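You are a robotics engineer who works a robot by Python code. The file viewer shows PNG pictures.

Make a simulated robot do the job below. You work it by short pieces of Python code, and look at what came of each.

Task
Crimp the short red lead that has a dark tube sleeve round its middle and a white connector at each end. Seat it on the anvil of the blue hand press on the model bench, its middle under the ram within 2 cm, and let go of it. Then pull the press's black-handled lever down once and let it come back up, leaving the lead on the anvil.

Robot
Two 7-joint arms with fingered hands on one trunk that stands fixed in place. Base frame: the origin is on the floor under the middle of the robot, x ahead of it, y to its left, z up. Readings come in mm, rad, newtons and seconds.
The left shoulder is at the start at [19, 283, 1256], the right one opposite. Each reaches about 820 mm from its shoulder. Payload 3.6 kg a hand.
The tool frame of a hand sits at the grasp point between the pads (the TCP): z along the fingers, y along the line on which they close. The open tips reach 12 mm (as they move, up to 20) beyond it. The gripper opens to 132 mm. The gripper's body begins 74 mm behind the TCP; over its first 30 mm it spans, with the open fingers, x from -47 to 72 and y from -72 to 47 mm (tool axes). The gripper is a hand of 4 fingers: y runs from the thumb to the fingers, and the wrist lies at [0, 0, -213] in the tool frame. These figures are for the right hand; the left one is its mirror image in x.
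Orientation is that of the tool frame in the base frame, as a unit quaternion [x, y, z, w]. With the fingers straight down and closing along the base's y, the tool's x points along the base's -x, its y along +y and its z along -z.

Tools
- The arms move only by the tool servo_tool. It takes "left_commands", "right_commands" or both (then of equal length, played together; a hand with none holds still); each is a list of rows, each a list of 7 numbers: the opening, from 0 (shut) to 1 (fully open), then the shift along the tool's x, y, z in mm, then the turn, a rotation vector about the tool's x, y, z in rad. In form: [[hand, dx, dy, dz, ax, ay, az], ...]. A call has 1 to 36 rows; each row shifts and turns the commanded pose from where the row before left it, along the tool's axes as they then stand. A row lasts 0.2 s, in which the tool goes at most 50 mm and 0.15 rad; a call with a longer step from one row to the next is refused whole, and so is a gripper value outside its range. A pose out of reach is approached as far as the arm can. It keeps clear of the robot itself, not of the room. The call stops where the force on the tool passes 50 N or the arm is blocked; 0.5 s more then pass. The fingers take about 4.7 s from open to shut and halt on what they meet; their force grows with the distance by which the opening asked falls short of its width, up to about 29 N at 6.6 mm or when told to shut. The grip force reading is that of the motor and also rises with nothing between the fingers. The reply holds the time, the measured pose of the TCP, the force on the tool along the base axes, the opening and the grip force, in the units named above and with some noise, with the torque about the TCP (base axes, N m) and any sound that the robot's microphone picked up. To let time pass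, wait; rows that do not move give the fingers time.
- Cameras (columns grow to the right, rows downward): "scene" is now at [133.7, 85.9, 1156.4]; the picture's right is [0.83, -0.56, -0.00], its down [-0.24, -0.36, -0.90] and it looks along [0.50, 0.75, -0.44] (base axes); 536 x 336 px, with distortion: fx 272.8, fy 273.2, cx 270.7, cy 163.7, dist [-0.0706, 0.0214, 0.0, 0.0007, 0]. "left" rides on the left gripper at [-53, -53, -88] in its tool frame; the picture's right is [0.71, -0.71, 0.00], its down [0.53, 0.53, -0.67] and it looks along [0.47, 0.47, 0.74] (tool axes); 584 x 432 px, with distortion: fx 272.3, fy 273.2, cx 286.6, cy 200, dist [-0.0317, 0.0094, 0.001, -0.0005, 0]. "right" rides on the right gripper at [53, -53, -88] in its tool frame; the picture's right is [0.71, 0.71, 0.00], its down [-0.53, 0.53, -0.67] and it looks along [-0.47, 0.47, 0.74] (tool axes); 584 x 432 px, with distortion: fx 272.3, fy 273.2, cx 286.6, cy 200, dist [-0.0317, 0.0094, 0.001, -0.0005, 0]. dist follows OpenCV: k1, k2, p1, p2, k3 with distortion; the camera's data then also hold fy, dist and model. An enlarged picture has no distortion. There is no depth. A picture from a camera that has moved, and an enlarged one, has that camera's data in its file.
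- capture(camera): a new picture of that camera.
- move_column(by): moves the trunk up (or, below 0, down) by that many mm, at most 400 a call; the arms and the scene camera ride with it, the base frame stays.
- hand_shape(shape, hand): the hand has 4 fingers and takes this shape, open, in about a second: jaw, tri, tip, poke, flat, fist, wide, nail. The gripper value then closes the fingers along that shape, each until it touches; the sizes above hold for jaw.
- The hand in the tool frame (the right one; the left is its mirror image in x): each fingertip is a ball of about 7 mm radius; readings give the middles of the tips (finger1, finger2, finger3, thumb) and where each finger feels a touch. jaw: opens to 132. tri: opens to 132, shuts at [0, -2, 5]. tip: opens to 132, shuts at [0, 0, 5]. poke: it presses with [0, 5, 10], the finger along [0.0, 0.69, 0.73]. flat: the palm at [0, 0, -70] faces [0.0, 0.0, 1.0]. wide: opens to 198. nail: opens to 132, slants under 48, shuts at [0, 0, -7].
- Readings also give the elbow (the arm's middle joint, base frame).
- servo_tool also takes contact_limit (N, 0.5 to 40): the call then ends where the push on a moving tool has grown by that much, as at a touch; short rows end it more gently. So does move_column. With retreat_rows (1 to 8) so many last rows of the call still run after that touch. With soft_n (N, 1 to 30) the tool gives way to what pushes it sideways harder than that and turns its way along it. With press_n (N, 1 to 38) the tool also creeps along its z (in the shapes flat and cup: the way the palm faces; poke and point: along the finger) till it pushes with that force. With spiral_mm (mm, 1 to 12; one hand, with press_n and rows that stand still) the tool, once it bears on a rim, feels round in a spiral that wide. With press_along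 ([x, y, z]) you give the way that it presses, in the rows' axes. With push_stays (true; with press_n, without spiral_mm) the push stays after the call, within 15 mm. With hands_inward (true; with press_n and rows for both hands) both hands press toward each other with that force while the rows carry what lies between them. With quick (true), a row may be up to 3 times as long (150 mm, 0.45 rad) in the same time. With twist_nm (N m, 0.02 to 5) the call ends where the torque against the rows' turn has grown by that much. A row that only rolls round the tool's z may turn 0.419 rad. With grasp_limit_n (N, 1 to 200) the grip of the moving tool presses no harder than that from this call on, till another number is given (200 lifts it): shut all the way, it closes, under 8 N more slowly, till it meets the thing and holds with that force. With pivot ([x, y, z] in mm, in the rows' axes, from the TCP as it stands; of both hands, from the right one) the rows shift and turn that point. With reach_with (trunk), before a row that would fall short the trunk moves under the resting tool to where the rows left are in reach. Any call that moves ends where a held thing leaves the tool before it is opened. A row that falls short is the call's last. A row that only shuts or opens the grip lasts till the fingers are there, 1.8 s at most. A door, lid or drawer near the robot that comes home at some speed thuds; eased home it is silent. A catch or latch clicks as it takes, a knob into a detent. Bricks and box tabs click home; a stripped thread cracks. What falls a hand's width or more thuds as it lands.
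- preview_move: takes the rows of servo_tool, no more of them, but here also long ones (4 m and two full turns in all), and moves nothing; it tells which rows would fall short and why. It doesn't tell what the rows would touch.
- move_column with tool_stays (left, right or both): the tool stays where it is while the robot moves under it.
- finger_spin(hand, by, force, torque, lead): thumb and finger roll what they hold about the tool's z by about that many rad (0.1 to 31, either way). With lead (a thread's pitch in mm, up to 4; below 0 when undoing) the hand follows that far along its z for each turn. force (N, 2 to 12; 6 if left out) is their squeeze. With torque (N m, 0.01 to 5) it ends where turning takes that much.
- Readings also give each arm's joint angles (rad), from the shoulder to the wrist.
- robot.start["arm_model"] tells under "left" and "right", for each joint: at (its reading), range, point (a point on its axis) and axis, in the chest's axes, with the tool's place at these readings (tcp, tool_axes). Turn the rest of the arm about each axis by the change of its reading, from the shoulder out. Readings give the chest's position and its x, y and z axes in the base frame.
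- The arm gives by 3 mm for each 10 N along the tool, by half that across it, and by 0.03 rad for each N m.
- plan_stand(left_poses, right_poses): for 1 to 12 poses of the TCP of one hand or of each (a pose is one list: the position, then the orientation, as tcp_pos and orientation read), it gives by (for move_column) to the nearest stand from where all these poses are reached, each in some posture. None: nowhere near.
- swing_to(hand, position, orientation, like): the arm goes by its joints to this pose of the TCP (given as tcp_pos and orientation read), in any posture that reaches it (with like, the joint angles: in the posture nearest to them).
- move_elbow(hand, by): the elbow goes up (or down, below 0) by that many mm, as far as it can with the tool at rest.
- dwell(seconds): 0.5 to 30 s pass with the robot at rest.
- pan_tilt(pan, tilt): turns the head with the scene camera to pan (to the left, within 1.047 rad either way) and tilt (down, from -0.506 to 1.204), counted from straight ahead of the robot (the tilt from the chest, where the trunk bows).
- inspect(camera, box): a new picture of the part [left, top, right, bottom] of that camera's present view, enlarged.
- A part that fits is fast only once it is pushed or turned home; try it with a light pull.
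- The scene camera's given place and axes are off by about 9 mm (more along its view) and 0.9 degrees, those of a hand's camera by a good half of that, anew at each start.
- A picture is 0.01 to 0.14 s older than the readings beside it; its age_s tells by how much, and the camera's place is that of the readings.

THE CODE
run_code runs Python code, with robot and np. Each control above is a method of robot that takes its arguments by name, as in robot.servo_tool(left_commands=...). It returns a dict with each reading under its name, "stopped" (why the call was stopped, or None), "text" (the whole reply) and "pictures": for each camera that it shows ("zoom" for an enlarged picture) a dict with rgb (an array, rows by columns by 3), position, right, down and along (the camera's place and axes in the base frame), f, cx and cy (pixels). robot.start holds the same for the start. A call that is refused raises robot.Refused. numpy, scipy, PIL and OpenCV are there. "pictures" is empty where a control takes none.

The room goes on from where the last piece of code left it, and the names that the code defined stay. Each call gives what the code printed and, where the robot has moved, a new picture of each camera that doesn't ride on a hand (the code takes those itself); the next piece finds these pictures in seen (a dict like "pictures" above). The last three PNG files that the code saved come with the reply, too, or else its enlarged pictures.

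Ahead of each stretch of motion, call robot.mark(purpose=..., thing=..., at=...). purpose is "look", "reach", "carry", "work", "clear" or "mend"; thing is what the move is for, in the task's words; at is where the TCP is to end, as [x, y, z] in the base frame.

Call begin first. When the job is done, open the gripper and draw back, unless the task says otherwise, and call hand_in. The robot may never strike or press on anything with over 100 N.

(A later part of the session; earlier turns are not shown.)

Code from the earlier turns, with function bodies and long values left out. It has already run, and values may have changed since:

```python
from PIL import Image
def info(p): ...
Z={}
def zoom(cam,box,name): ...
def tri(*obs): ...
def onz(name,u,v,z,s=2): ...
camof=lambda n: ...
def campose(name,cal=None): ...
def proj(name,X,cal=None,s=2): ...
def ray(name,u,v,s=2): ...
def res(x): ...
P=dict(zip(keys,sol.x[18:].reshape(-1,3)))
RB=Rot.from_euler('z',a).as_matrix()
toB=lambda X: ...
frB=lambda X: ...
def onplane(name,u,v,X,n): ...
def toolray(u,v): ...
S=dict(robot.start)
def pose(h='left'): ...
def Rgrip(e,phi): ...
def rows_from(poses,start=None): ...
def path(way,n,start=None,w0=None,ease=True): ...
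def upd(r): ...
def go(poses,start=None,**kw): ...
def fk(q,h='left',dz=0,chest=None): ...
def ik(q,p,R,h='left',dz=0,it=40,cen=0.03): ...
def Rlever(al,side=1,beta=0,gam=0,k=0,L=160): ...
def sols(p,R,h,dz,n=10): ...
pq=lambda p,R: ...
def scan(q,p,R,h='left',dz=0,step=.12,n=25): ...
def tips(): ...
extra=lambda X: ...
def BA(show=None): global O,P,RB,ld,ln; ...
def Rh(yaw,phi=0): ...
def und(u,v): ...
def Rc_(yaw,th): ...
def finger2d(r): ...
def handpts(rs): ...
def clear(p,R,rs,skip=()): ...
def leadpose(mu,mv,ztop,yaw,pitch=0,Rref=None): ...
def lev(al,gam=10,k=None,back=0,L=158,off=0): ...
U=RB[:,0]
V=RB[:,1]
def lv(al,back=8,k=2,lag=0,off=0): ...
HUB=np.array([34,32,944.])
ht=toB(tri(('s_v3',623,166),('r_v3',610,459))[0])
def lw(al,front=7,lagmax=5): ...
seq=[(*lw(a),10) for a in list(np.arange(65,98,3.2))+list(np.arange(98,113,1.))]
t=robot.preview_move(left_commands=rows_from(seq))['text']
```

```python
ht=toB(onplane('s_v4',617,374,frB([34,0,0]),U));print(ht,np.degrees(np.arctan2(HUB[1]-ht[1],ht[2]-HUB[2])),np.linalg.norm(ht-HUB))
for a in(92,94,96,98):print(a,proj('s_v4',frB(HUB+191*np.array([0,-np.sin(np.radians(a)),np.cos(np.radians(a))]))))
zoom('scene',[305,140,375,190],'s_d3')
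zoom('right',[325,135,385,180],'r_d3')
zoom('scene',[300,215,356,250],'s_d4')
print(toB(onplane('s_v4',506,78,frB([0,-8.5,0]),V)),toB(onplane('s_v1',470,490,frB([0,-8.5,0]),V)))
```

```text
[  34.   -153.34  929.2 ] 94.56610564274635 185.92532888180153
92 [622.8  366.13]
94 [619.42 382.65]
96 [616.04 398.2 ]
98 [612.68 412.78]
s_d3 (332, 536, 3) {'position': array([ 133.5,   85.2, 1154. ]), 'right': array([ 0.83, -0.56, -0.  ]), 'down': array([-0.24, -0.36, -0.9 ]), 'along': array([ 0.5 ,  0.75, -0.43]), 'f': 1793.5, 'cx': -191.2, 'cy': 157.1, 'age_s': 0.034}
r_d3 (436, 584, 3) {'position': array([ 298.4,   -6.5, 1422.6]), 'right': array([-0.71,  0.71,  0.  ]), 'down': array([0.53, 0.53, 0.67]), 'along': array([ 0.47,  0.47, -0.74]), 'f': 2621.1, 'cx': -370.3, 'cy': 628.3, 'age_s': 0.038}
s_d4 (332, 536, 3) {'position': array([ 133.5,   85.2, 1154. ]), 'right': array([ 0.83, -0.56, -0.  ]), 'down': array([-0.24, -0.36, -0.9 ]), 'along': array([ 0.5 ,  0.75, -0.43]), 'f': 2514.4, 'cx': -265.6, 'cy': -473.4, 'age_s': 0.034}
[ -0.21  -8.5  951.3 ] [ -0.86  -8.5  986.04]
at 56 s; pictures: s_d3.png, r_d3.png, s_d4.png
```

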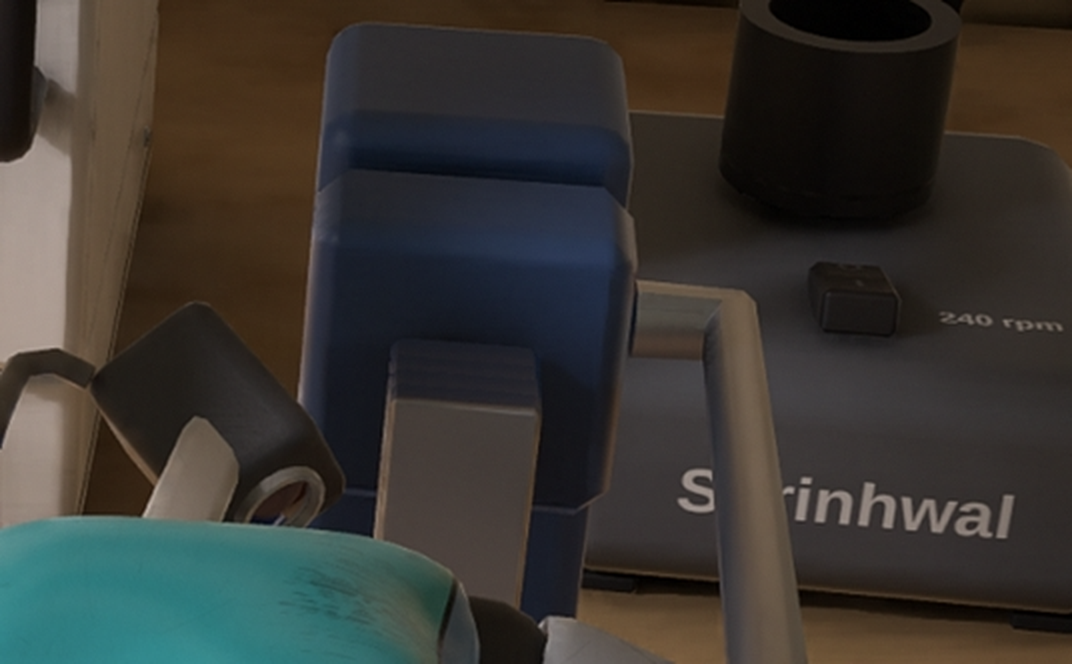

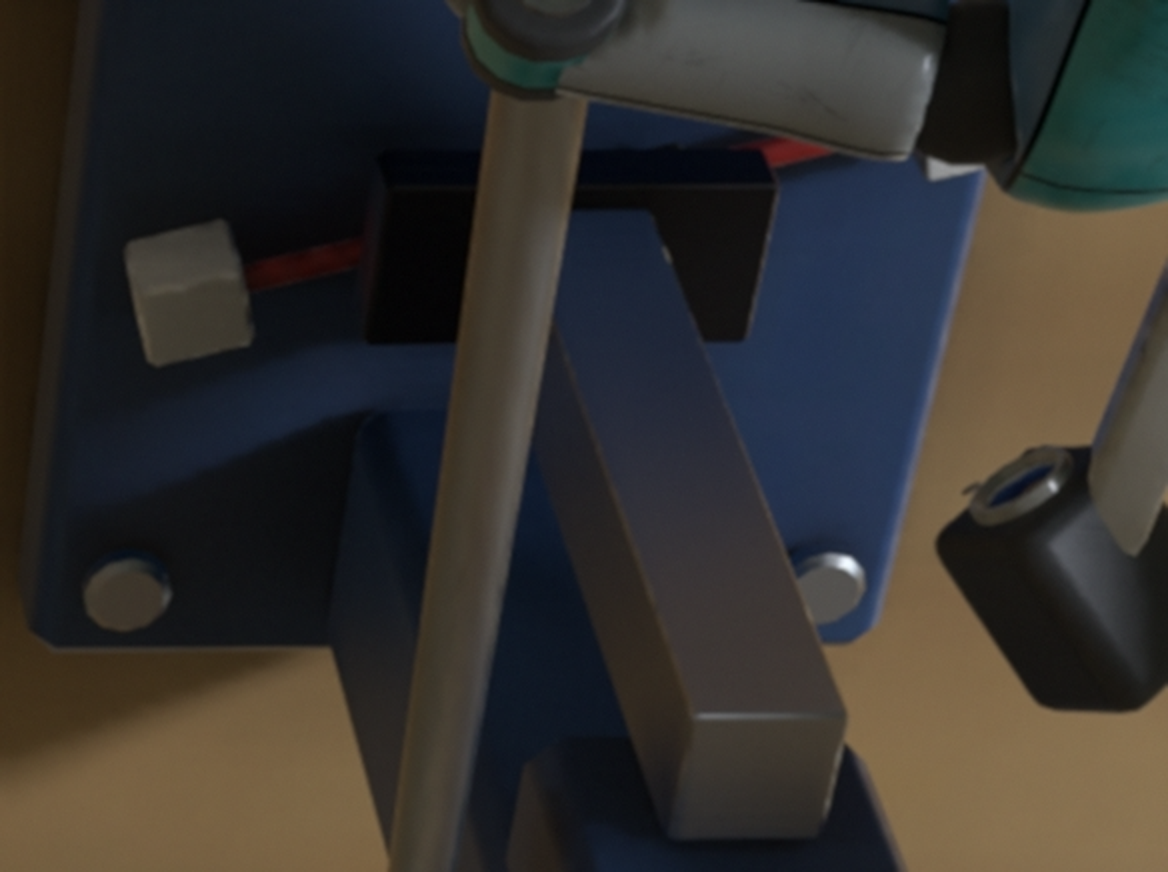

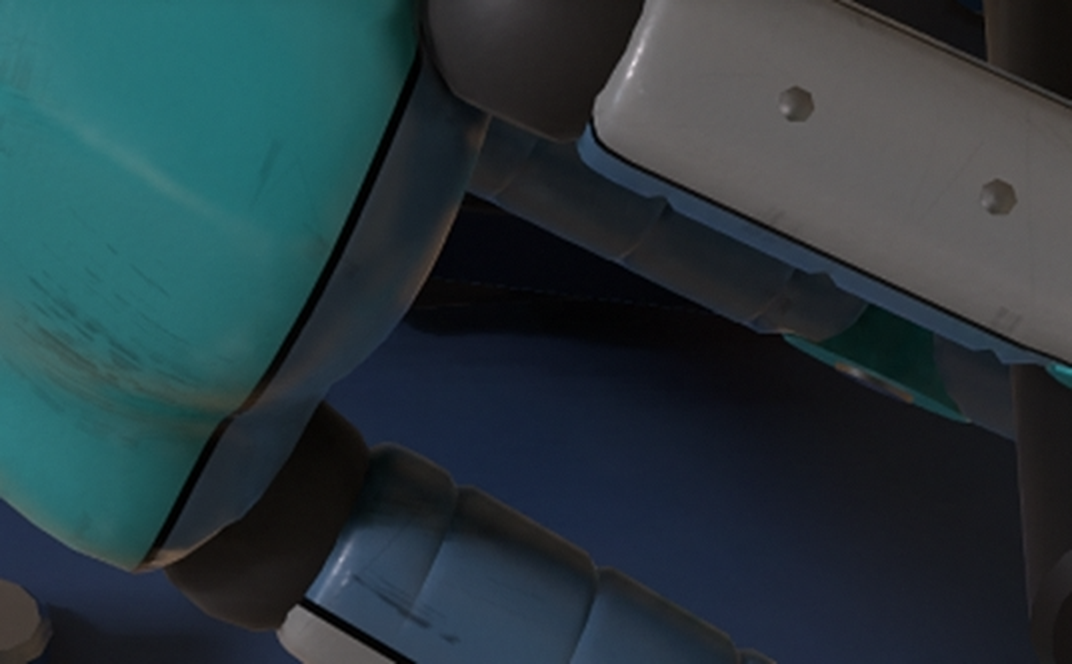

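```python
def avgzoom(cam,box,name,n=6,g=.5,gain=1.5):
    a=np.mean([robot.inspect(camera=cam,box=box)['pictures']['zoom']['rgb'].astype(float) for i in range(n)],0)
    im=Image.fromarray((np.clip((a/255)**g*gain,0,1)*255).astype('uint8'));im.resize((im.width*2,im.height*2),Image.LANCZOS).save(name+'.png')
avgzoom('scene',[312,220,346,241],'b1',gain=2)
avgzoom('right',[335,132,380,166],'b2')
print(toB(onplane('s_d4',560,293,P['dieFRtop'],V)),toB(onplane('s_d3',463,404,frB([0,-8.5,0]),V)))
```

```text
[  1.7  -10.71 832.79] [ -0.35  -8.5  951.1 ]
at 56 s; pictures: b1.png, b2.png
```

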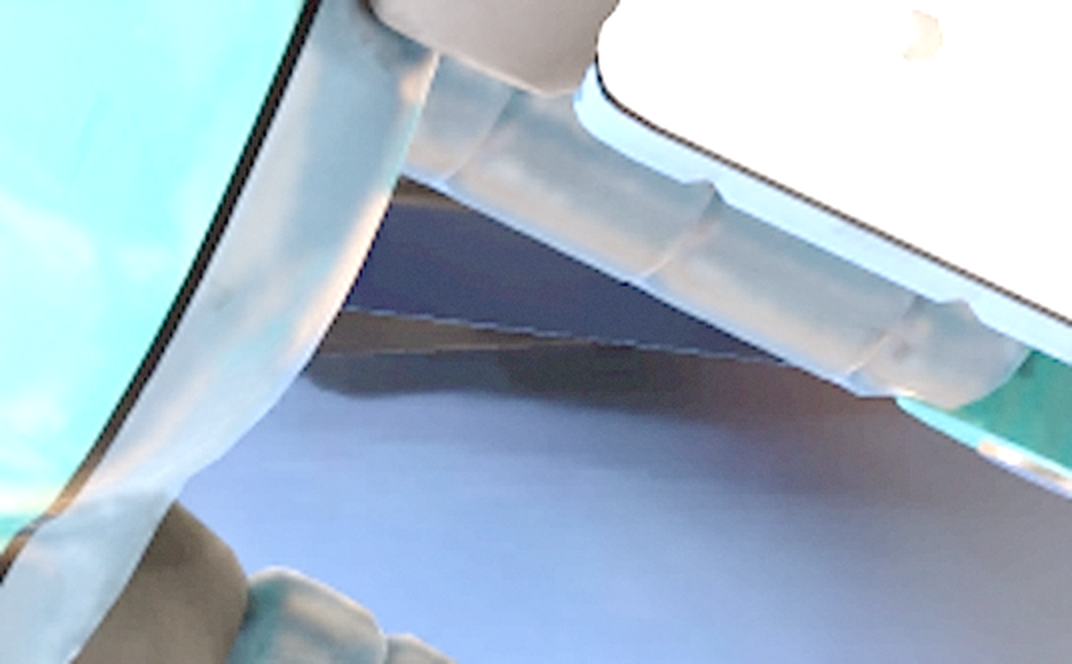

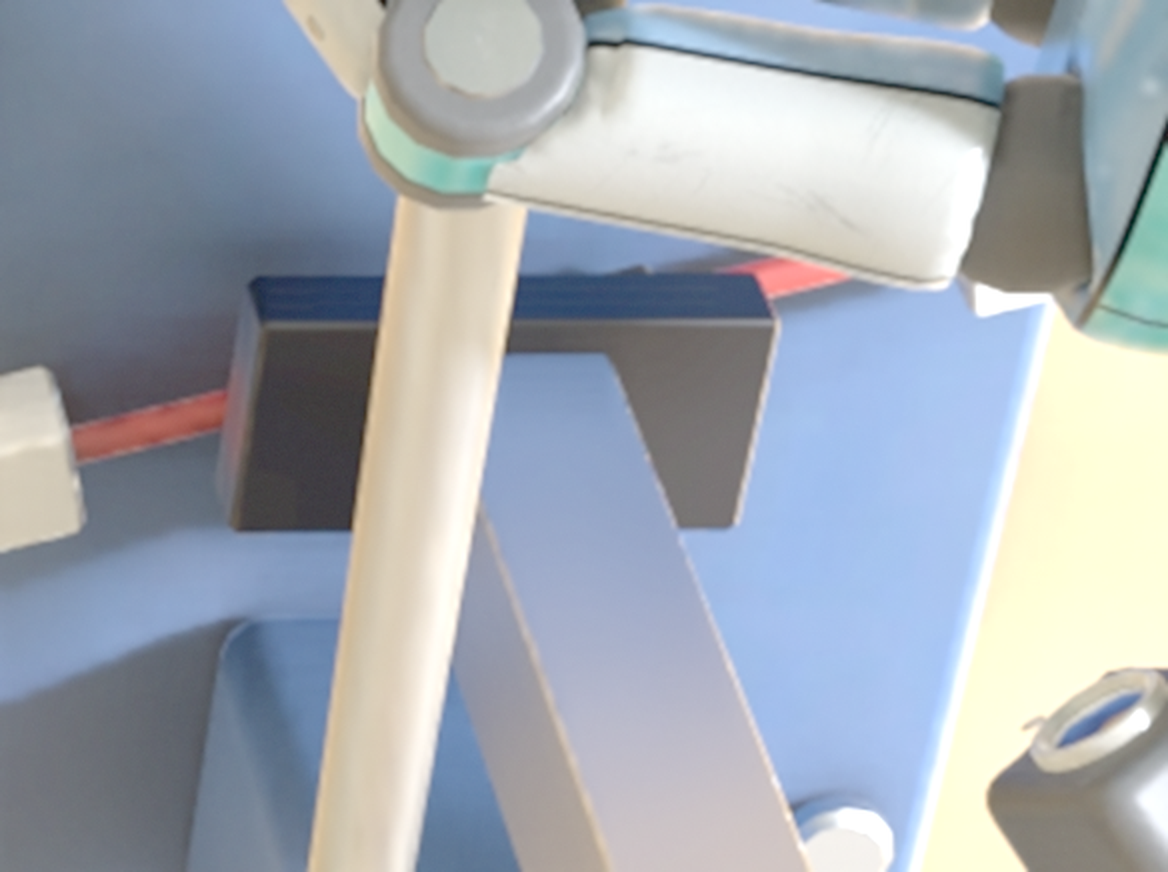

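```python
t=np.arange(1,17)/16;t=.3*t+.7*(3*t**2-2*t**3)
seq=[(*lw(a),10) for a in 97+(30-97)*t]
tx=robot.preview_move(left_commands=rows_from(seq))['text'];assert tx.startswith('every'),tx
robot.mark(purpose='work',thing="press's black-handled lever",at=[float(x) for x in seq[-1][0]])
r=go(seq)
print('aim',toB(seq[-1][0]))
zoom('scene',[290,195,380,251],'s_d5')
r=robot.capture(camera='left');Z['lf8']=r['pictures']['left'];Image.fromarray(r['pictures']['left']['rgb']).resize((1168,864),Image.LANCZOS).save('left.png')
zoom('scene',[280,40,420,190],'s_v5');
```

```text
t: 59.8
left_tcp_pos: [432.0, 286.9, 1074.7]
left_orientation: [0.701, -0.272, 0.529, 0.394]
left_wrist_force: [2.4, 0.2, 0.5]
left_moment: [0.01, -0.04, -0.08]
left_gripper_width: 9.7
left_grasp_force: 0.1
left_shape: jaw
left_fingertips: [[-12.5, 0.3, 4.4], [-0.2, 10.7, 5.2], [10.8, -0.3, 4.4], [0.2, -11.4, 5.1]]
left_touch: [-, -, -, [-4.0, -17.3, -12.8]]
left_joint angles: [1.297, 1.587, -2.002, 2.005, 0.932, 0.719, -0.956]
left_elbow: [146.9, 569.6, 1313.9]
left joints allow a turn about the tool's z of: [2.094, -4.014]
trunk travel left (down, up): [-529.0, 147.0]
chest position: [2.1, -0.2, 1254.4]
chest axes: [[1.0, 0.0, -0.007], [0.0, 1.0, 0.0002], [0.007, -0.0002, 1.0]]
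head pan, tilt: [0.979, 0.45]
TCP press axes [  53.7   -50.56 1074.7 ]
aim [  55.25  -51.93 1077.99]
s_d5 (332, 536, 3) {'position': array([ 134. ,   85.7, 1155.4]), 'right': array([ 0.83, -0.56, -0.  ]), 'down': array([-0.24, -0.36, -0.9 ]), 'along': array([ 0.5 ,  0.75, -0.44]), 'f': 1578.2, 'cx': -109.6, 'cy': -181.3, 'age_s': 0.036}
s_v5 (332, 536, 3) {'position': array([ 134. ,   85.7, 1155.4]), 'right': array([ 0.83, -0.56, -0.  ]), 'down': array([-0.24, -0.36, -0.9 ]), 'along': array([ 0.5 ,  0.75, -0.44]), 'f': 586.6, 'cx': 92.4, 'cy': 274.0, 'age_s': 0.036}
at 60 s; pictures: scene, s_d5.png, left.png, s_v5.png
```

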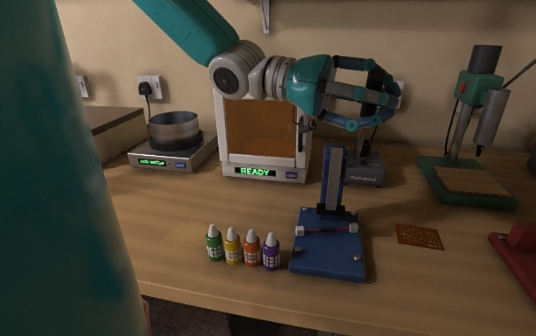

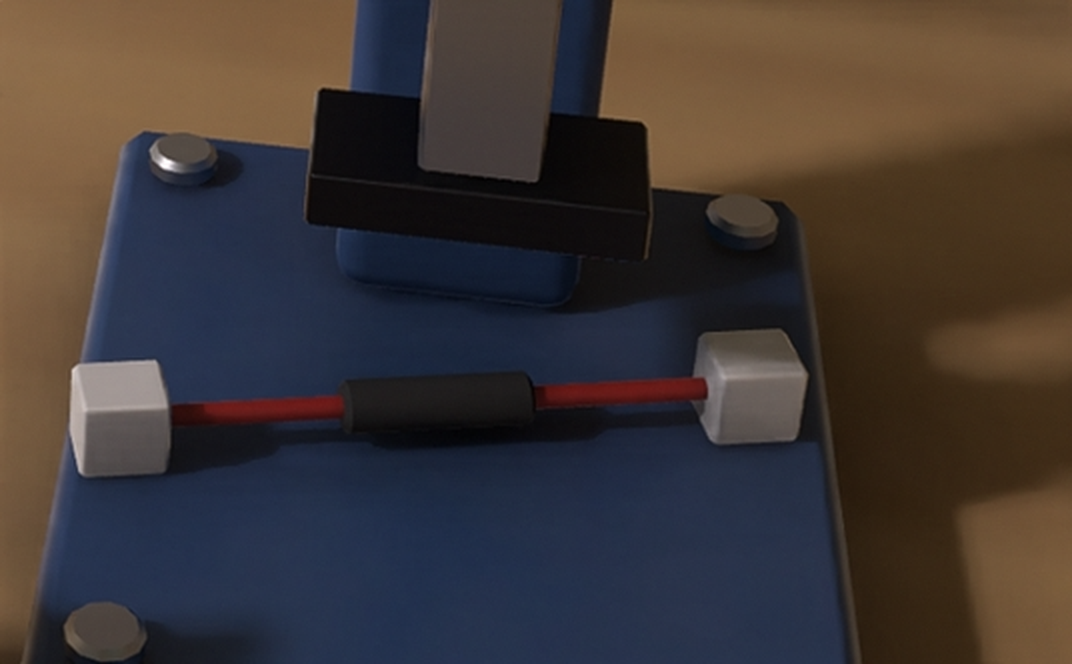

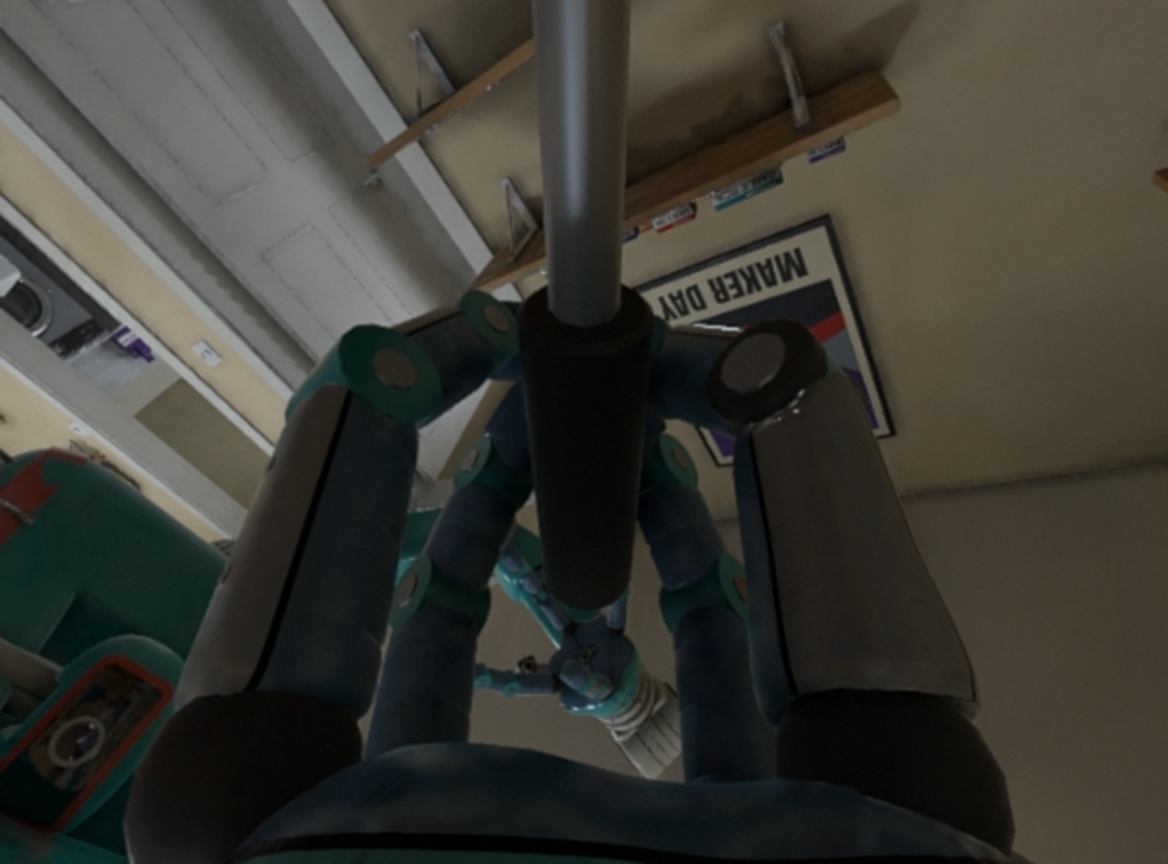

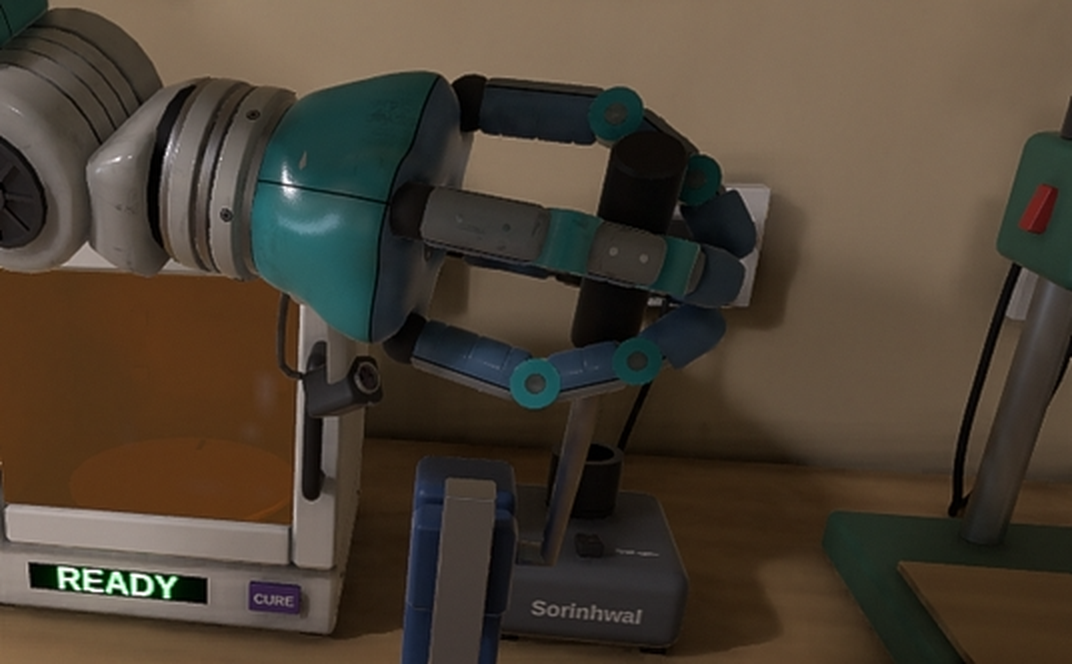

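```python
def br(a):return (np.clip((a/255.)**.55*1.6,0,1)*255).astype('uint8')
a=Z['s_d1']['rgb'][160:235,140:300];b=Z['s_d5']['rgb'][165:240,139:299]
Image.fromarray(br(np.vstack([a,b]))).resize((960,900),Image.LANCZOS).save('cmp.png')
avgzoom('scene',[305,215,350,243],'b3',gain=1.5)
print(toB(onplane('s_d5',646,260,P['dieFRtop'],V)),toB(onz('s_d5',438,402,829.3)))
```

```text
[ 24.73 -10.71 866.79] [ -2.25  -2.12 829.3 ]
at 60 s; pictures: cmp.png, b3.png
```

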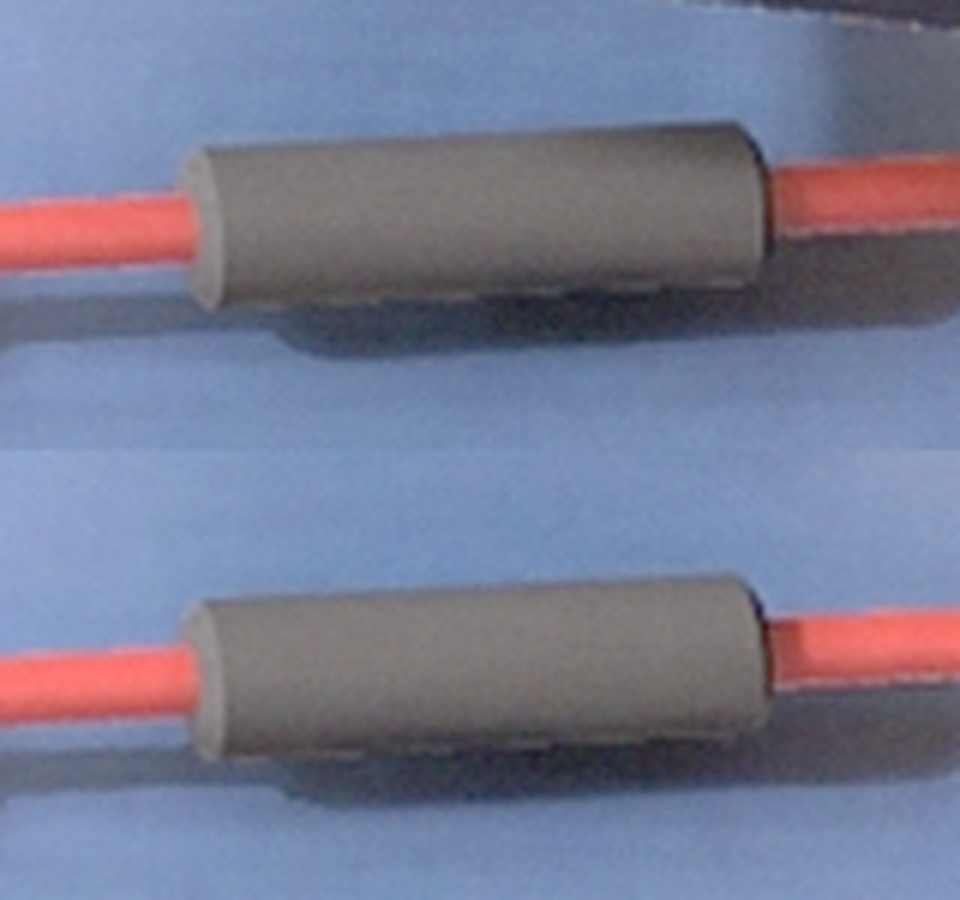

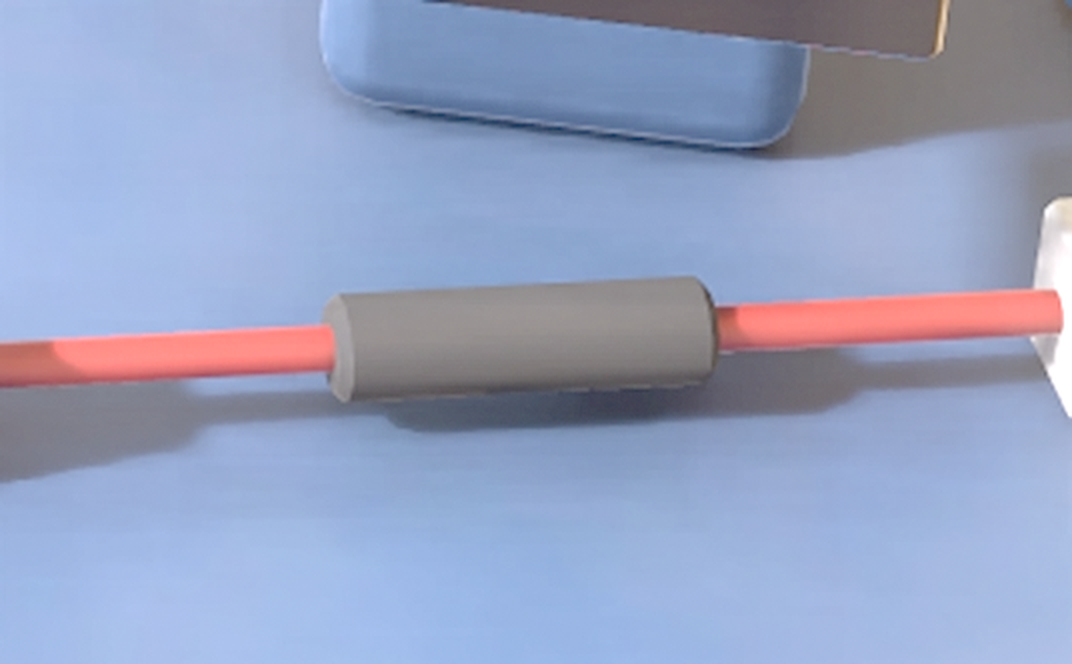

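```python
pc,Rc=pose();zt=Rc[:,2]
end=pc-zt*130+[0,0,15]
seq=[(pc,Rc,54)]+path([(pc-zt*55,Rc,66),(end,Rc,80)],10,w0=54)
print(min(clear(p,R,[w/2+7]*4)[0] for p,R,w in seq))
tx=robot.preview_move(left_commands=rows_from(seq))['text'];assert tx.startswith('every'),tx
robot.mark(purpose='clear',thing="press's black-handled lever",at=[float(x) for x in end])
r=go(seq)
zoom('scene',[195,55,425,295],'s_end')
zoom('right',[310,95,440,225],'r_end')
print(proj('s_end',P['handtop']),proj('r_end',P['handtop']),proj('r_end',frB([0,0,829.3])))
```

```text
(7.7, 'lever', 'f3')
t: 62.7
left_tcp_pos: [362.0, 395.4, 1108.0]
left_orientation: [0.702, -0.27, 0.528, 0.394]
left_wrist_force: [0.4, 0.5, 0.9]
left_moment: [0.03, -0.03, -0.01]
left_gripper_width: 79.0
left_grasp_force: 0.1
left_shape: jaw
left_fingertips: [[-45.8, -0.8, 5.5], [0.5, 46.6, 5.1], [46.4, -0.2, 4.8], [-0.2, -46.6, 4.9]]
left_joint angles: [1.272, 1.92, -2.046, 1.955, 0.56, 0.981, -0.646]
left_elbow: [47.8, 581.9, 1343.9]
left joints allow a turn about the tool's z of: [2.269, -3.665]
trunk travel left (down, up): [-529.0, 147.0]
chest position: [1.7, 0.1, 1254.4]
chest axes: [[1.0, 0.0, -0.0066], [0.0, 1.0, -0.0001], [0.0066, 0.0001, 1.0]]
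head pan, tilt: [0.979, 0.45]
TCP press axes [ -72.43  -22.91 1108.  ]
s_end (332, 536, 3) {'position': array([ 133.6,   86. , 1155.4]), 'right': array([ 0.83, -0.56, -0.  ]), 'down': array([-0.24, -0.36, -0.9 ]), 'along': array([ 0.5 ,  0.75, -0.44]), 'f': 365.7, 'cx': 212.9, 'cy': 149.9, 'age_s': 0.054}
r_end (436, 584, 3) {'position': array([ 297.8,   -5.6, 1422.9]), 'right': array([-0.71,  0.71,  0.  ]), 'down': array([0.53, 0.53, 0.67]), 'along': array([ 0.47,  0.47, -0.74]), 'f': 904.6, 'cx': -5.6, 'cy': 353.1, 'age_s': 0.024}
[716.47  53.37] [556.07 732.33] [433.89 347.65]
at 63 s; pictures: scene, s_end.png, r_end.png
```

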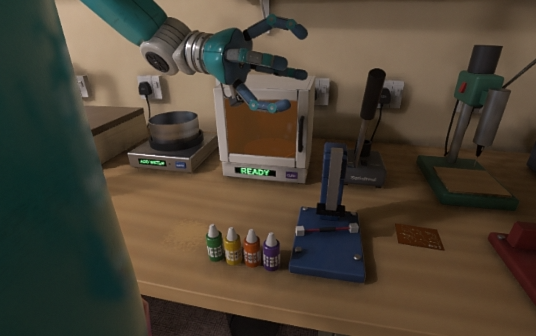

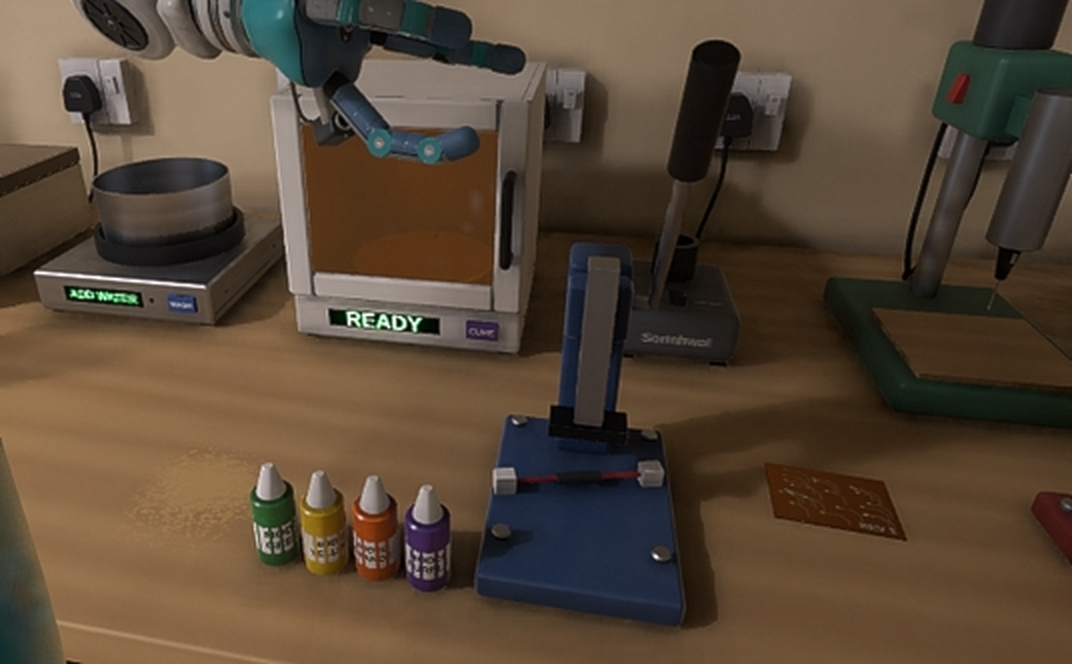

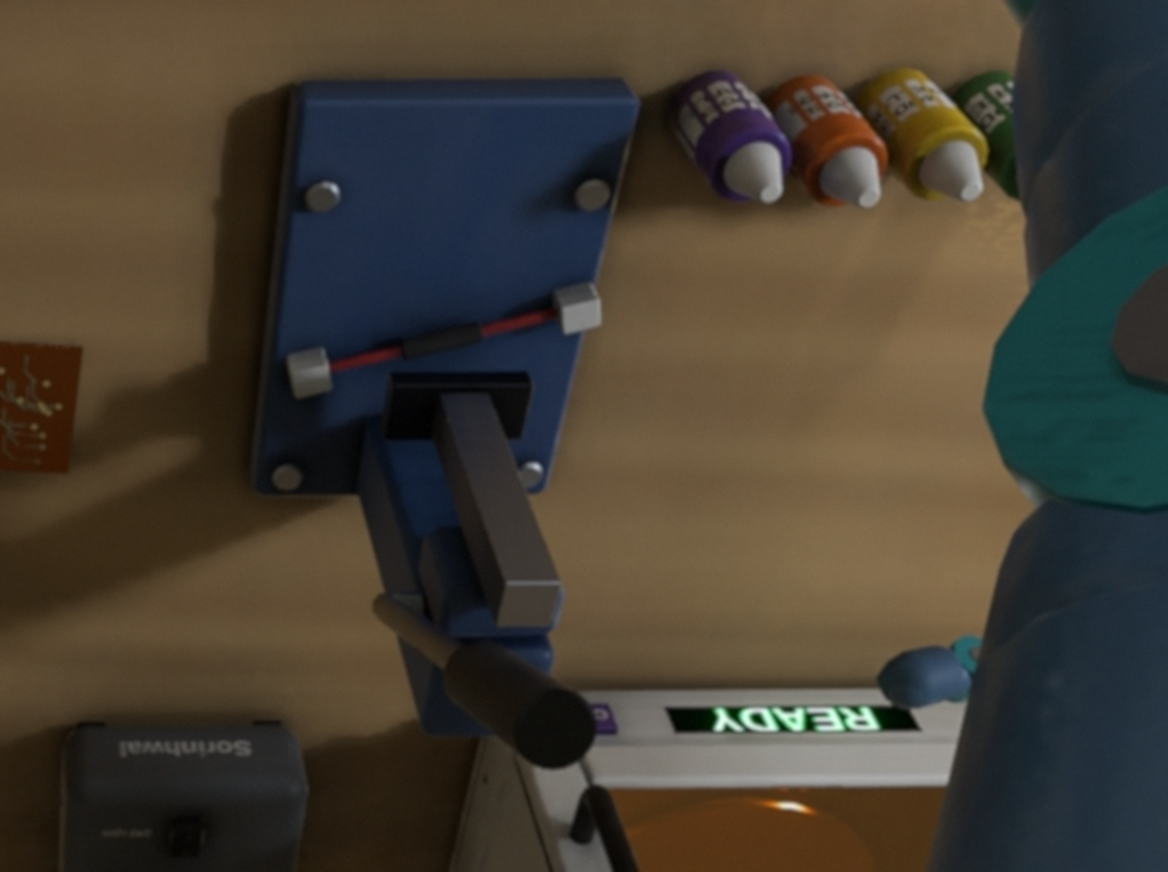

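Request:
hand_in()

```text
Handed in.
```

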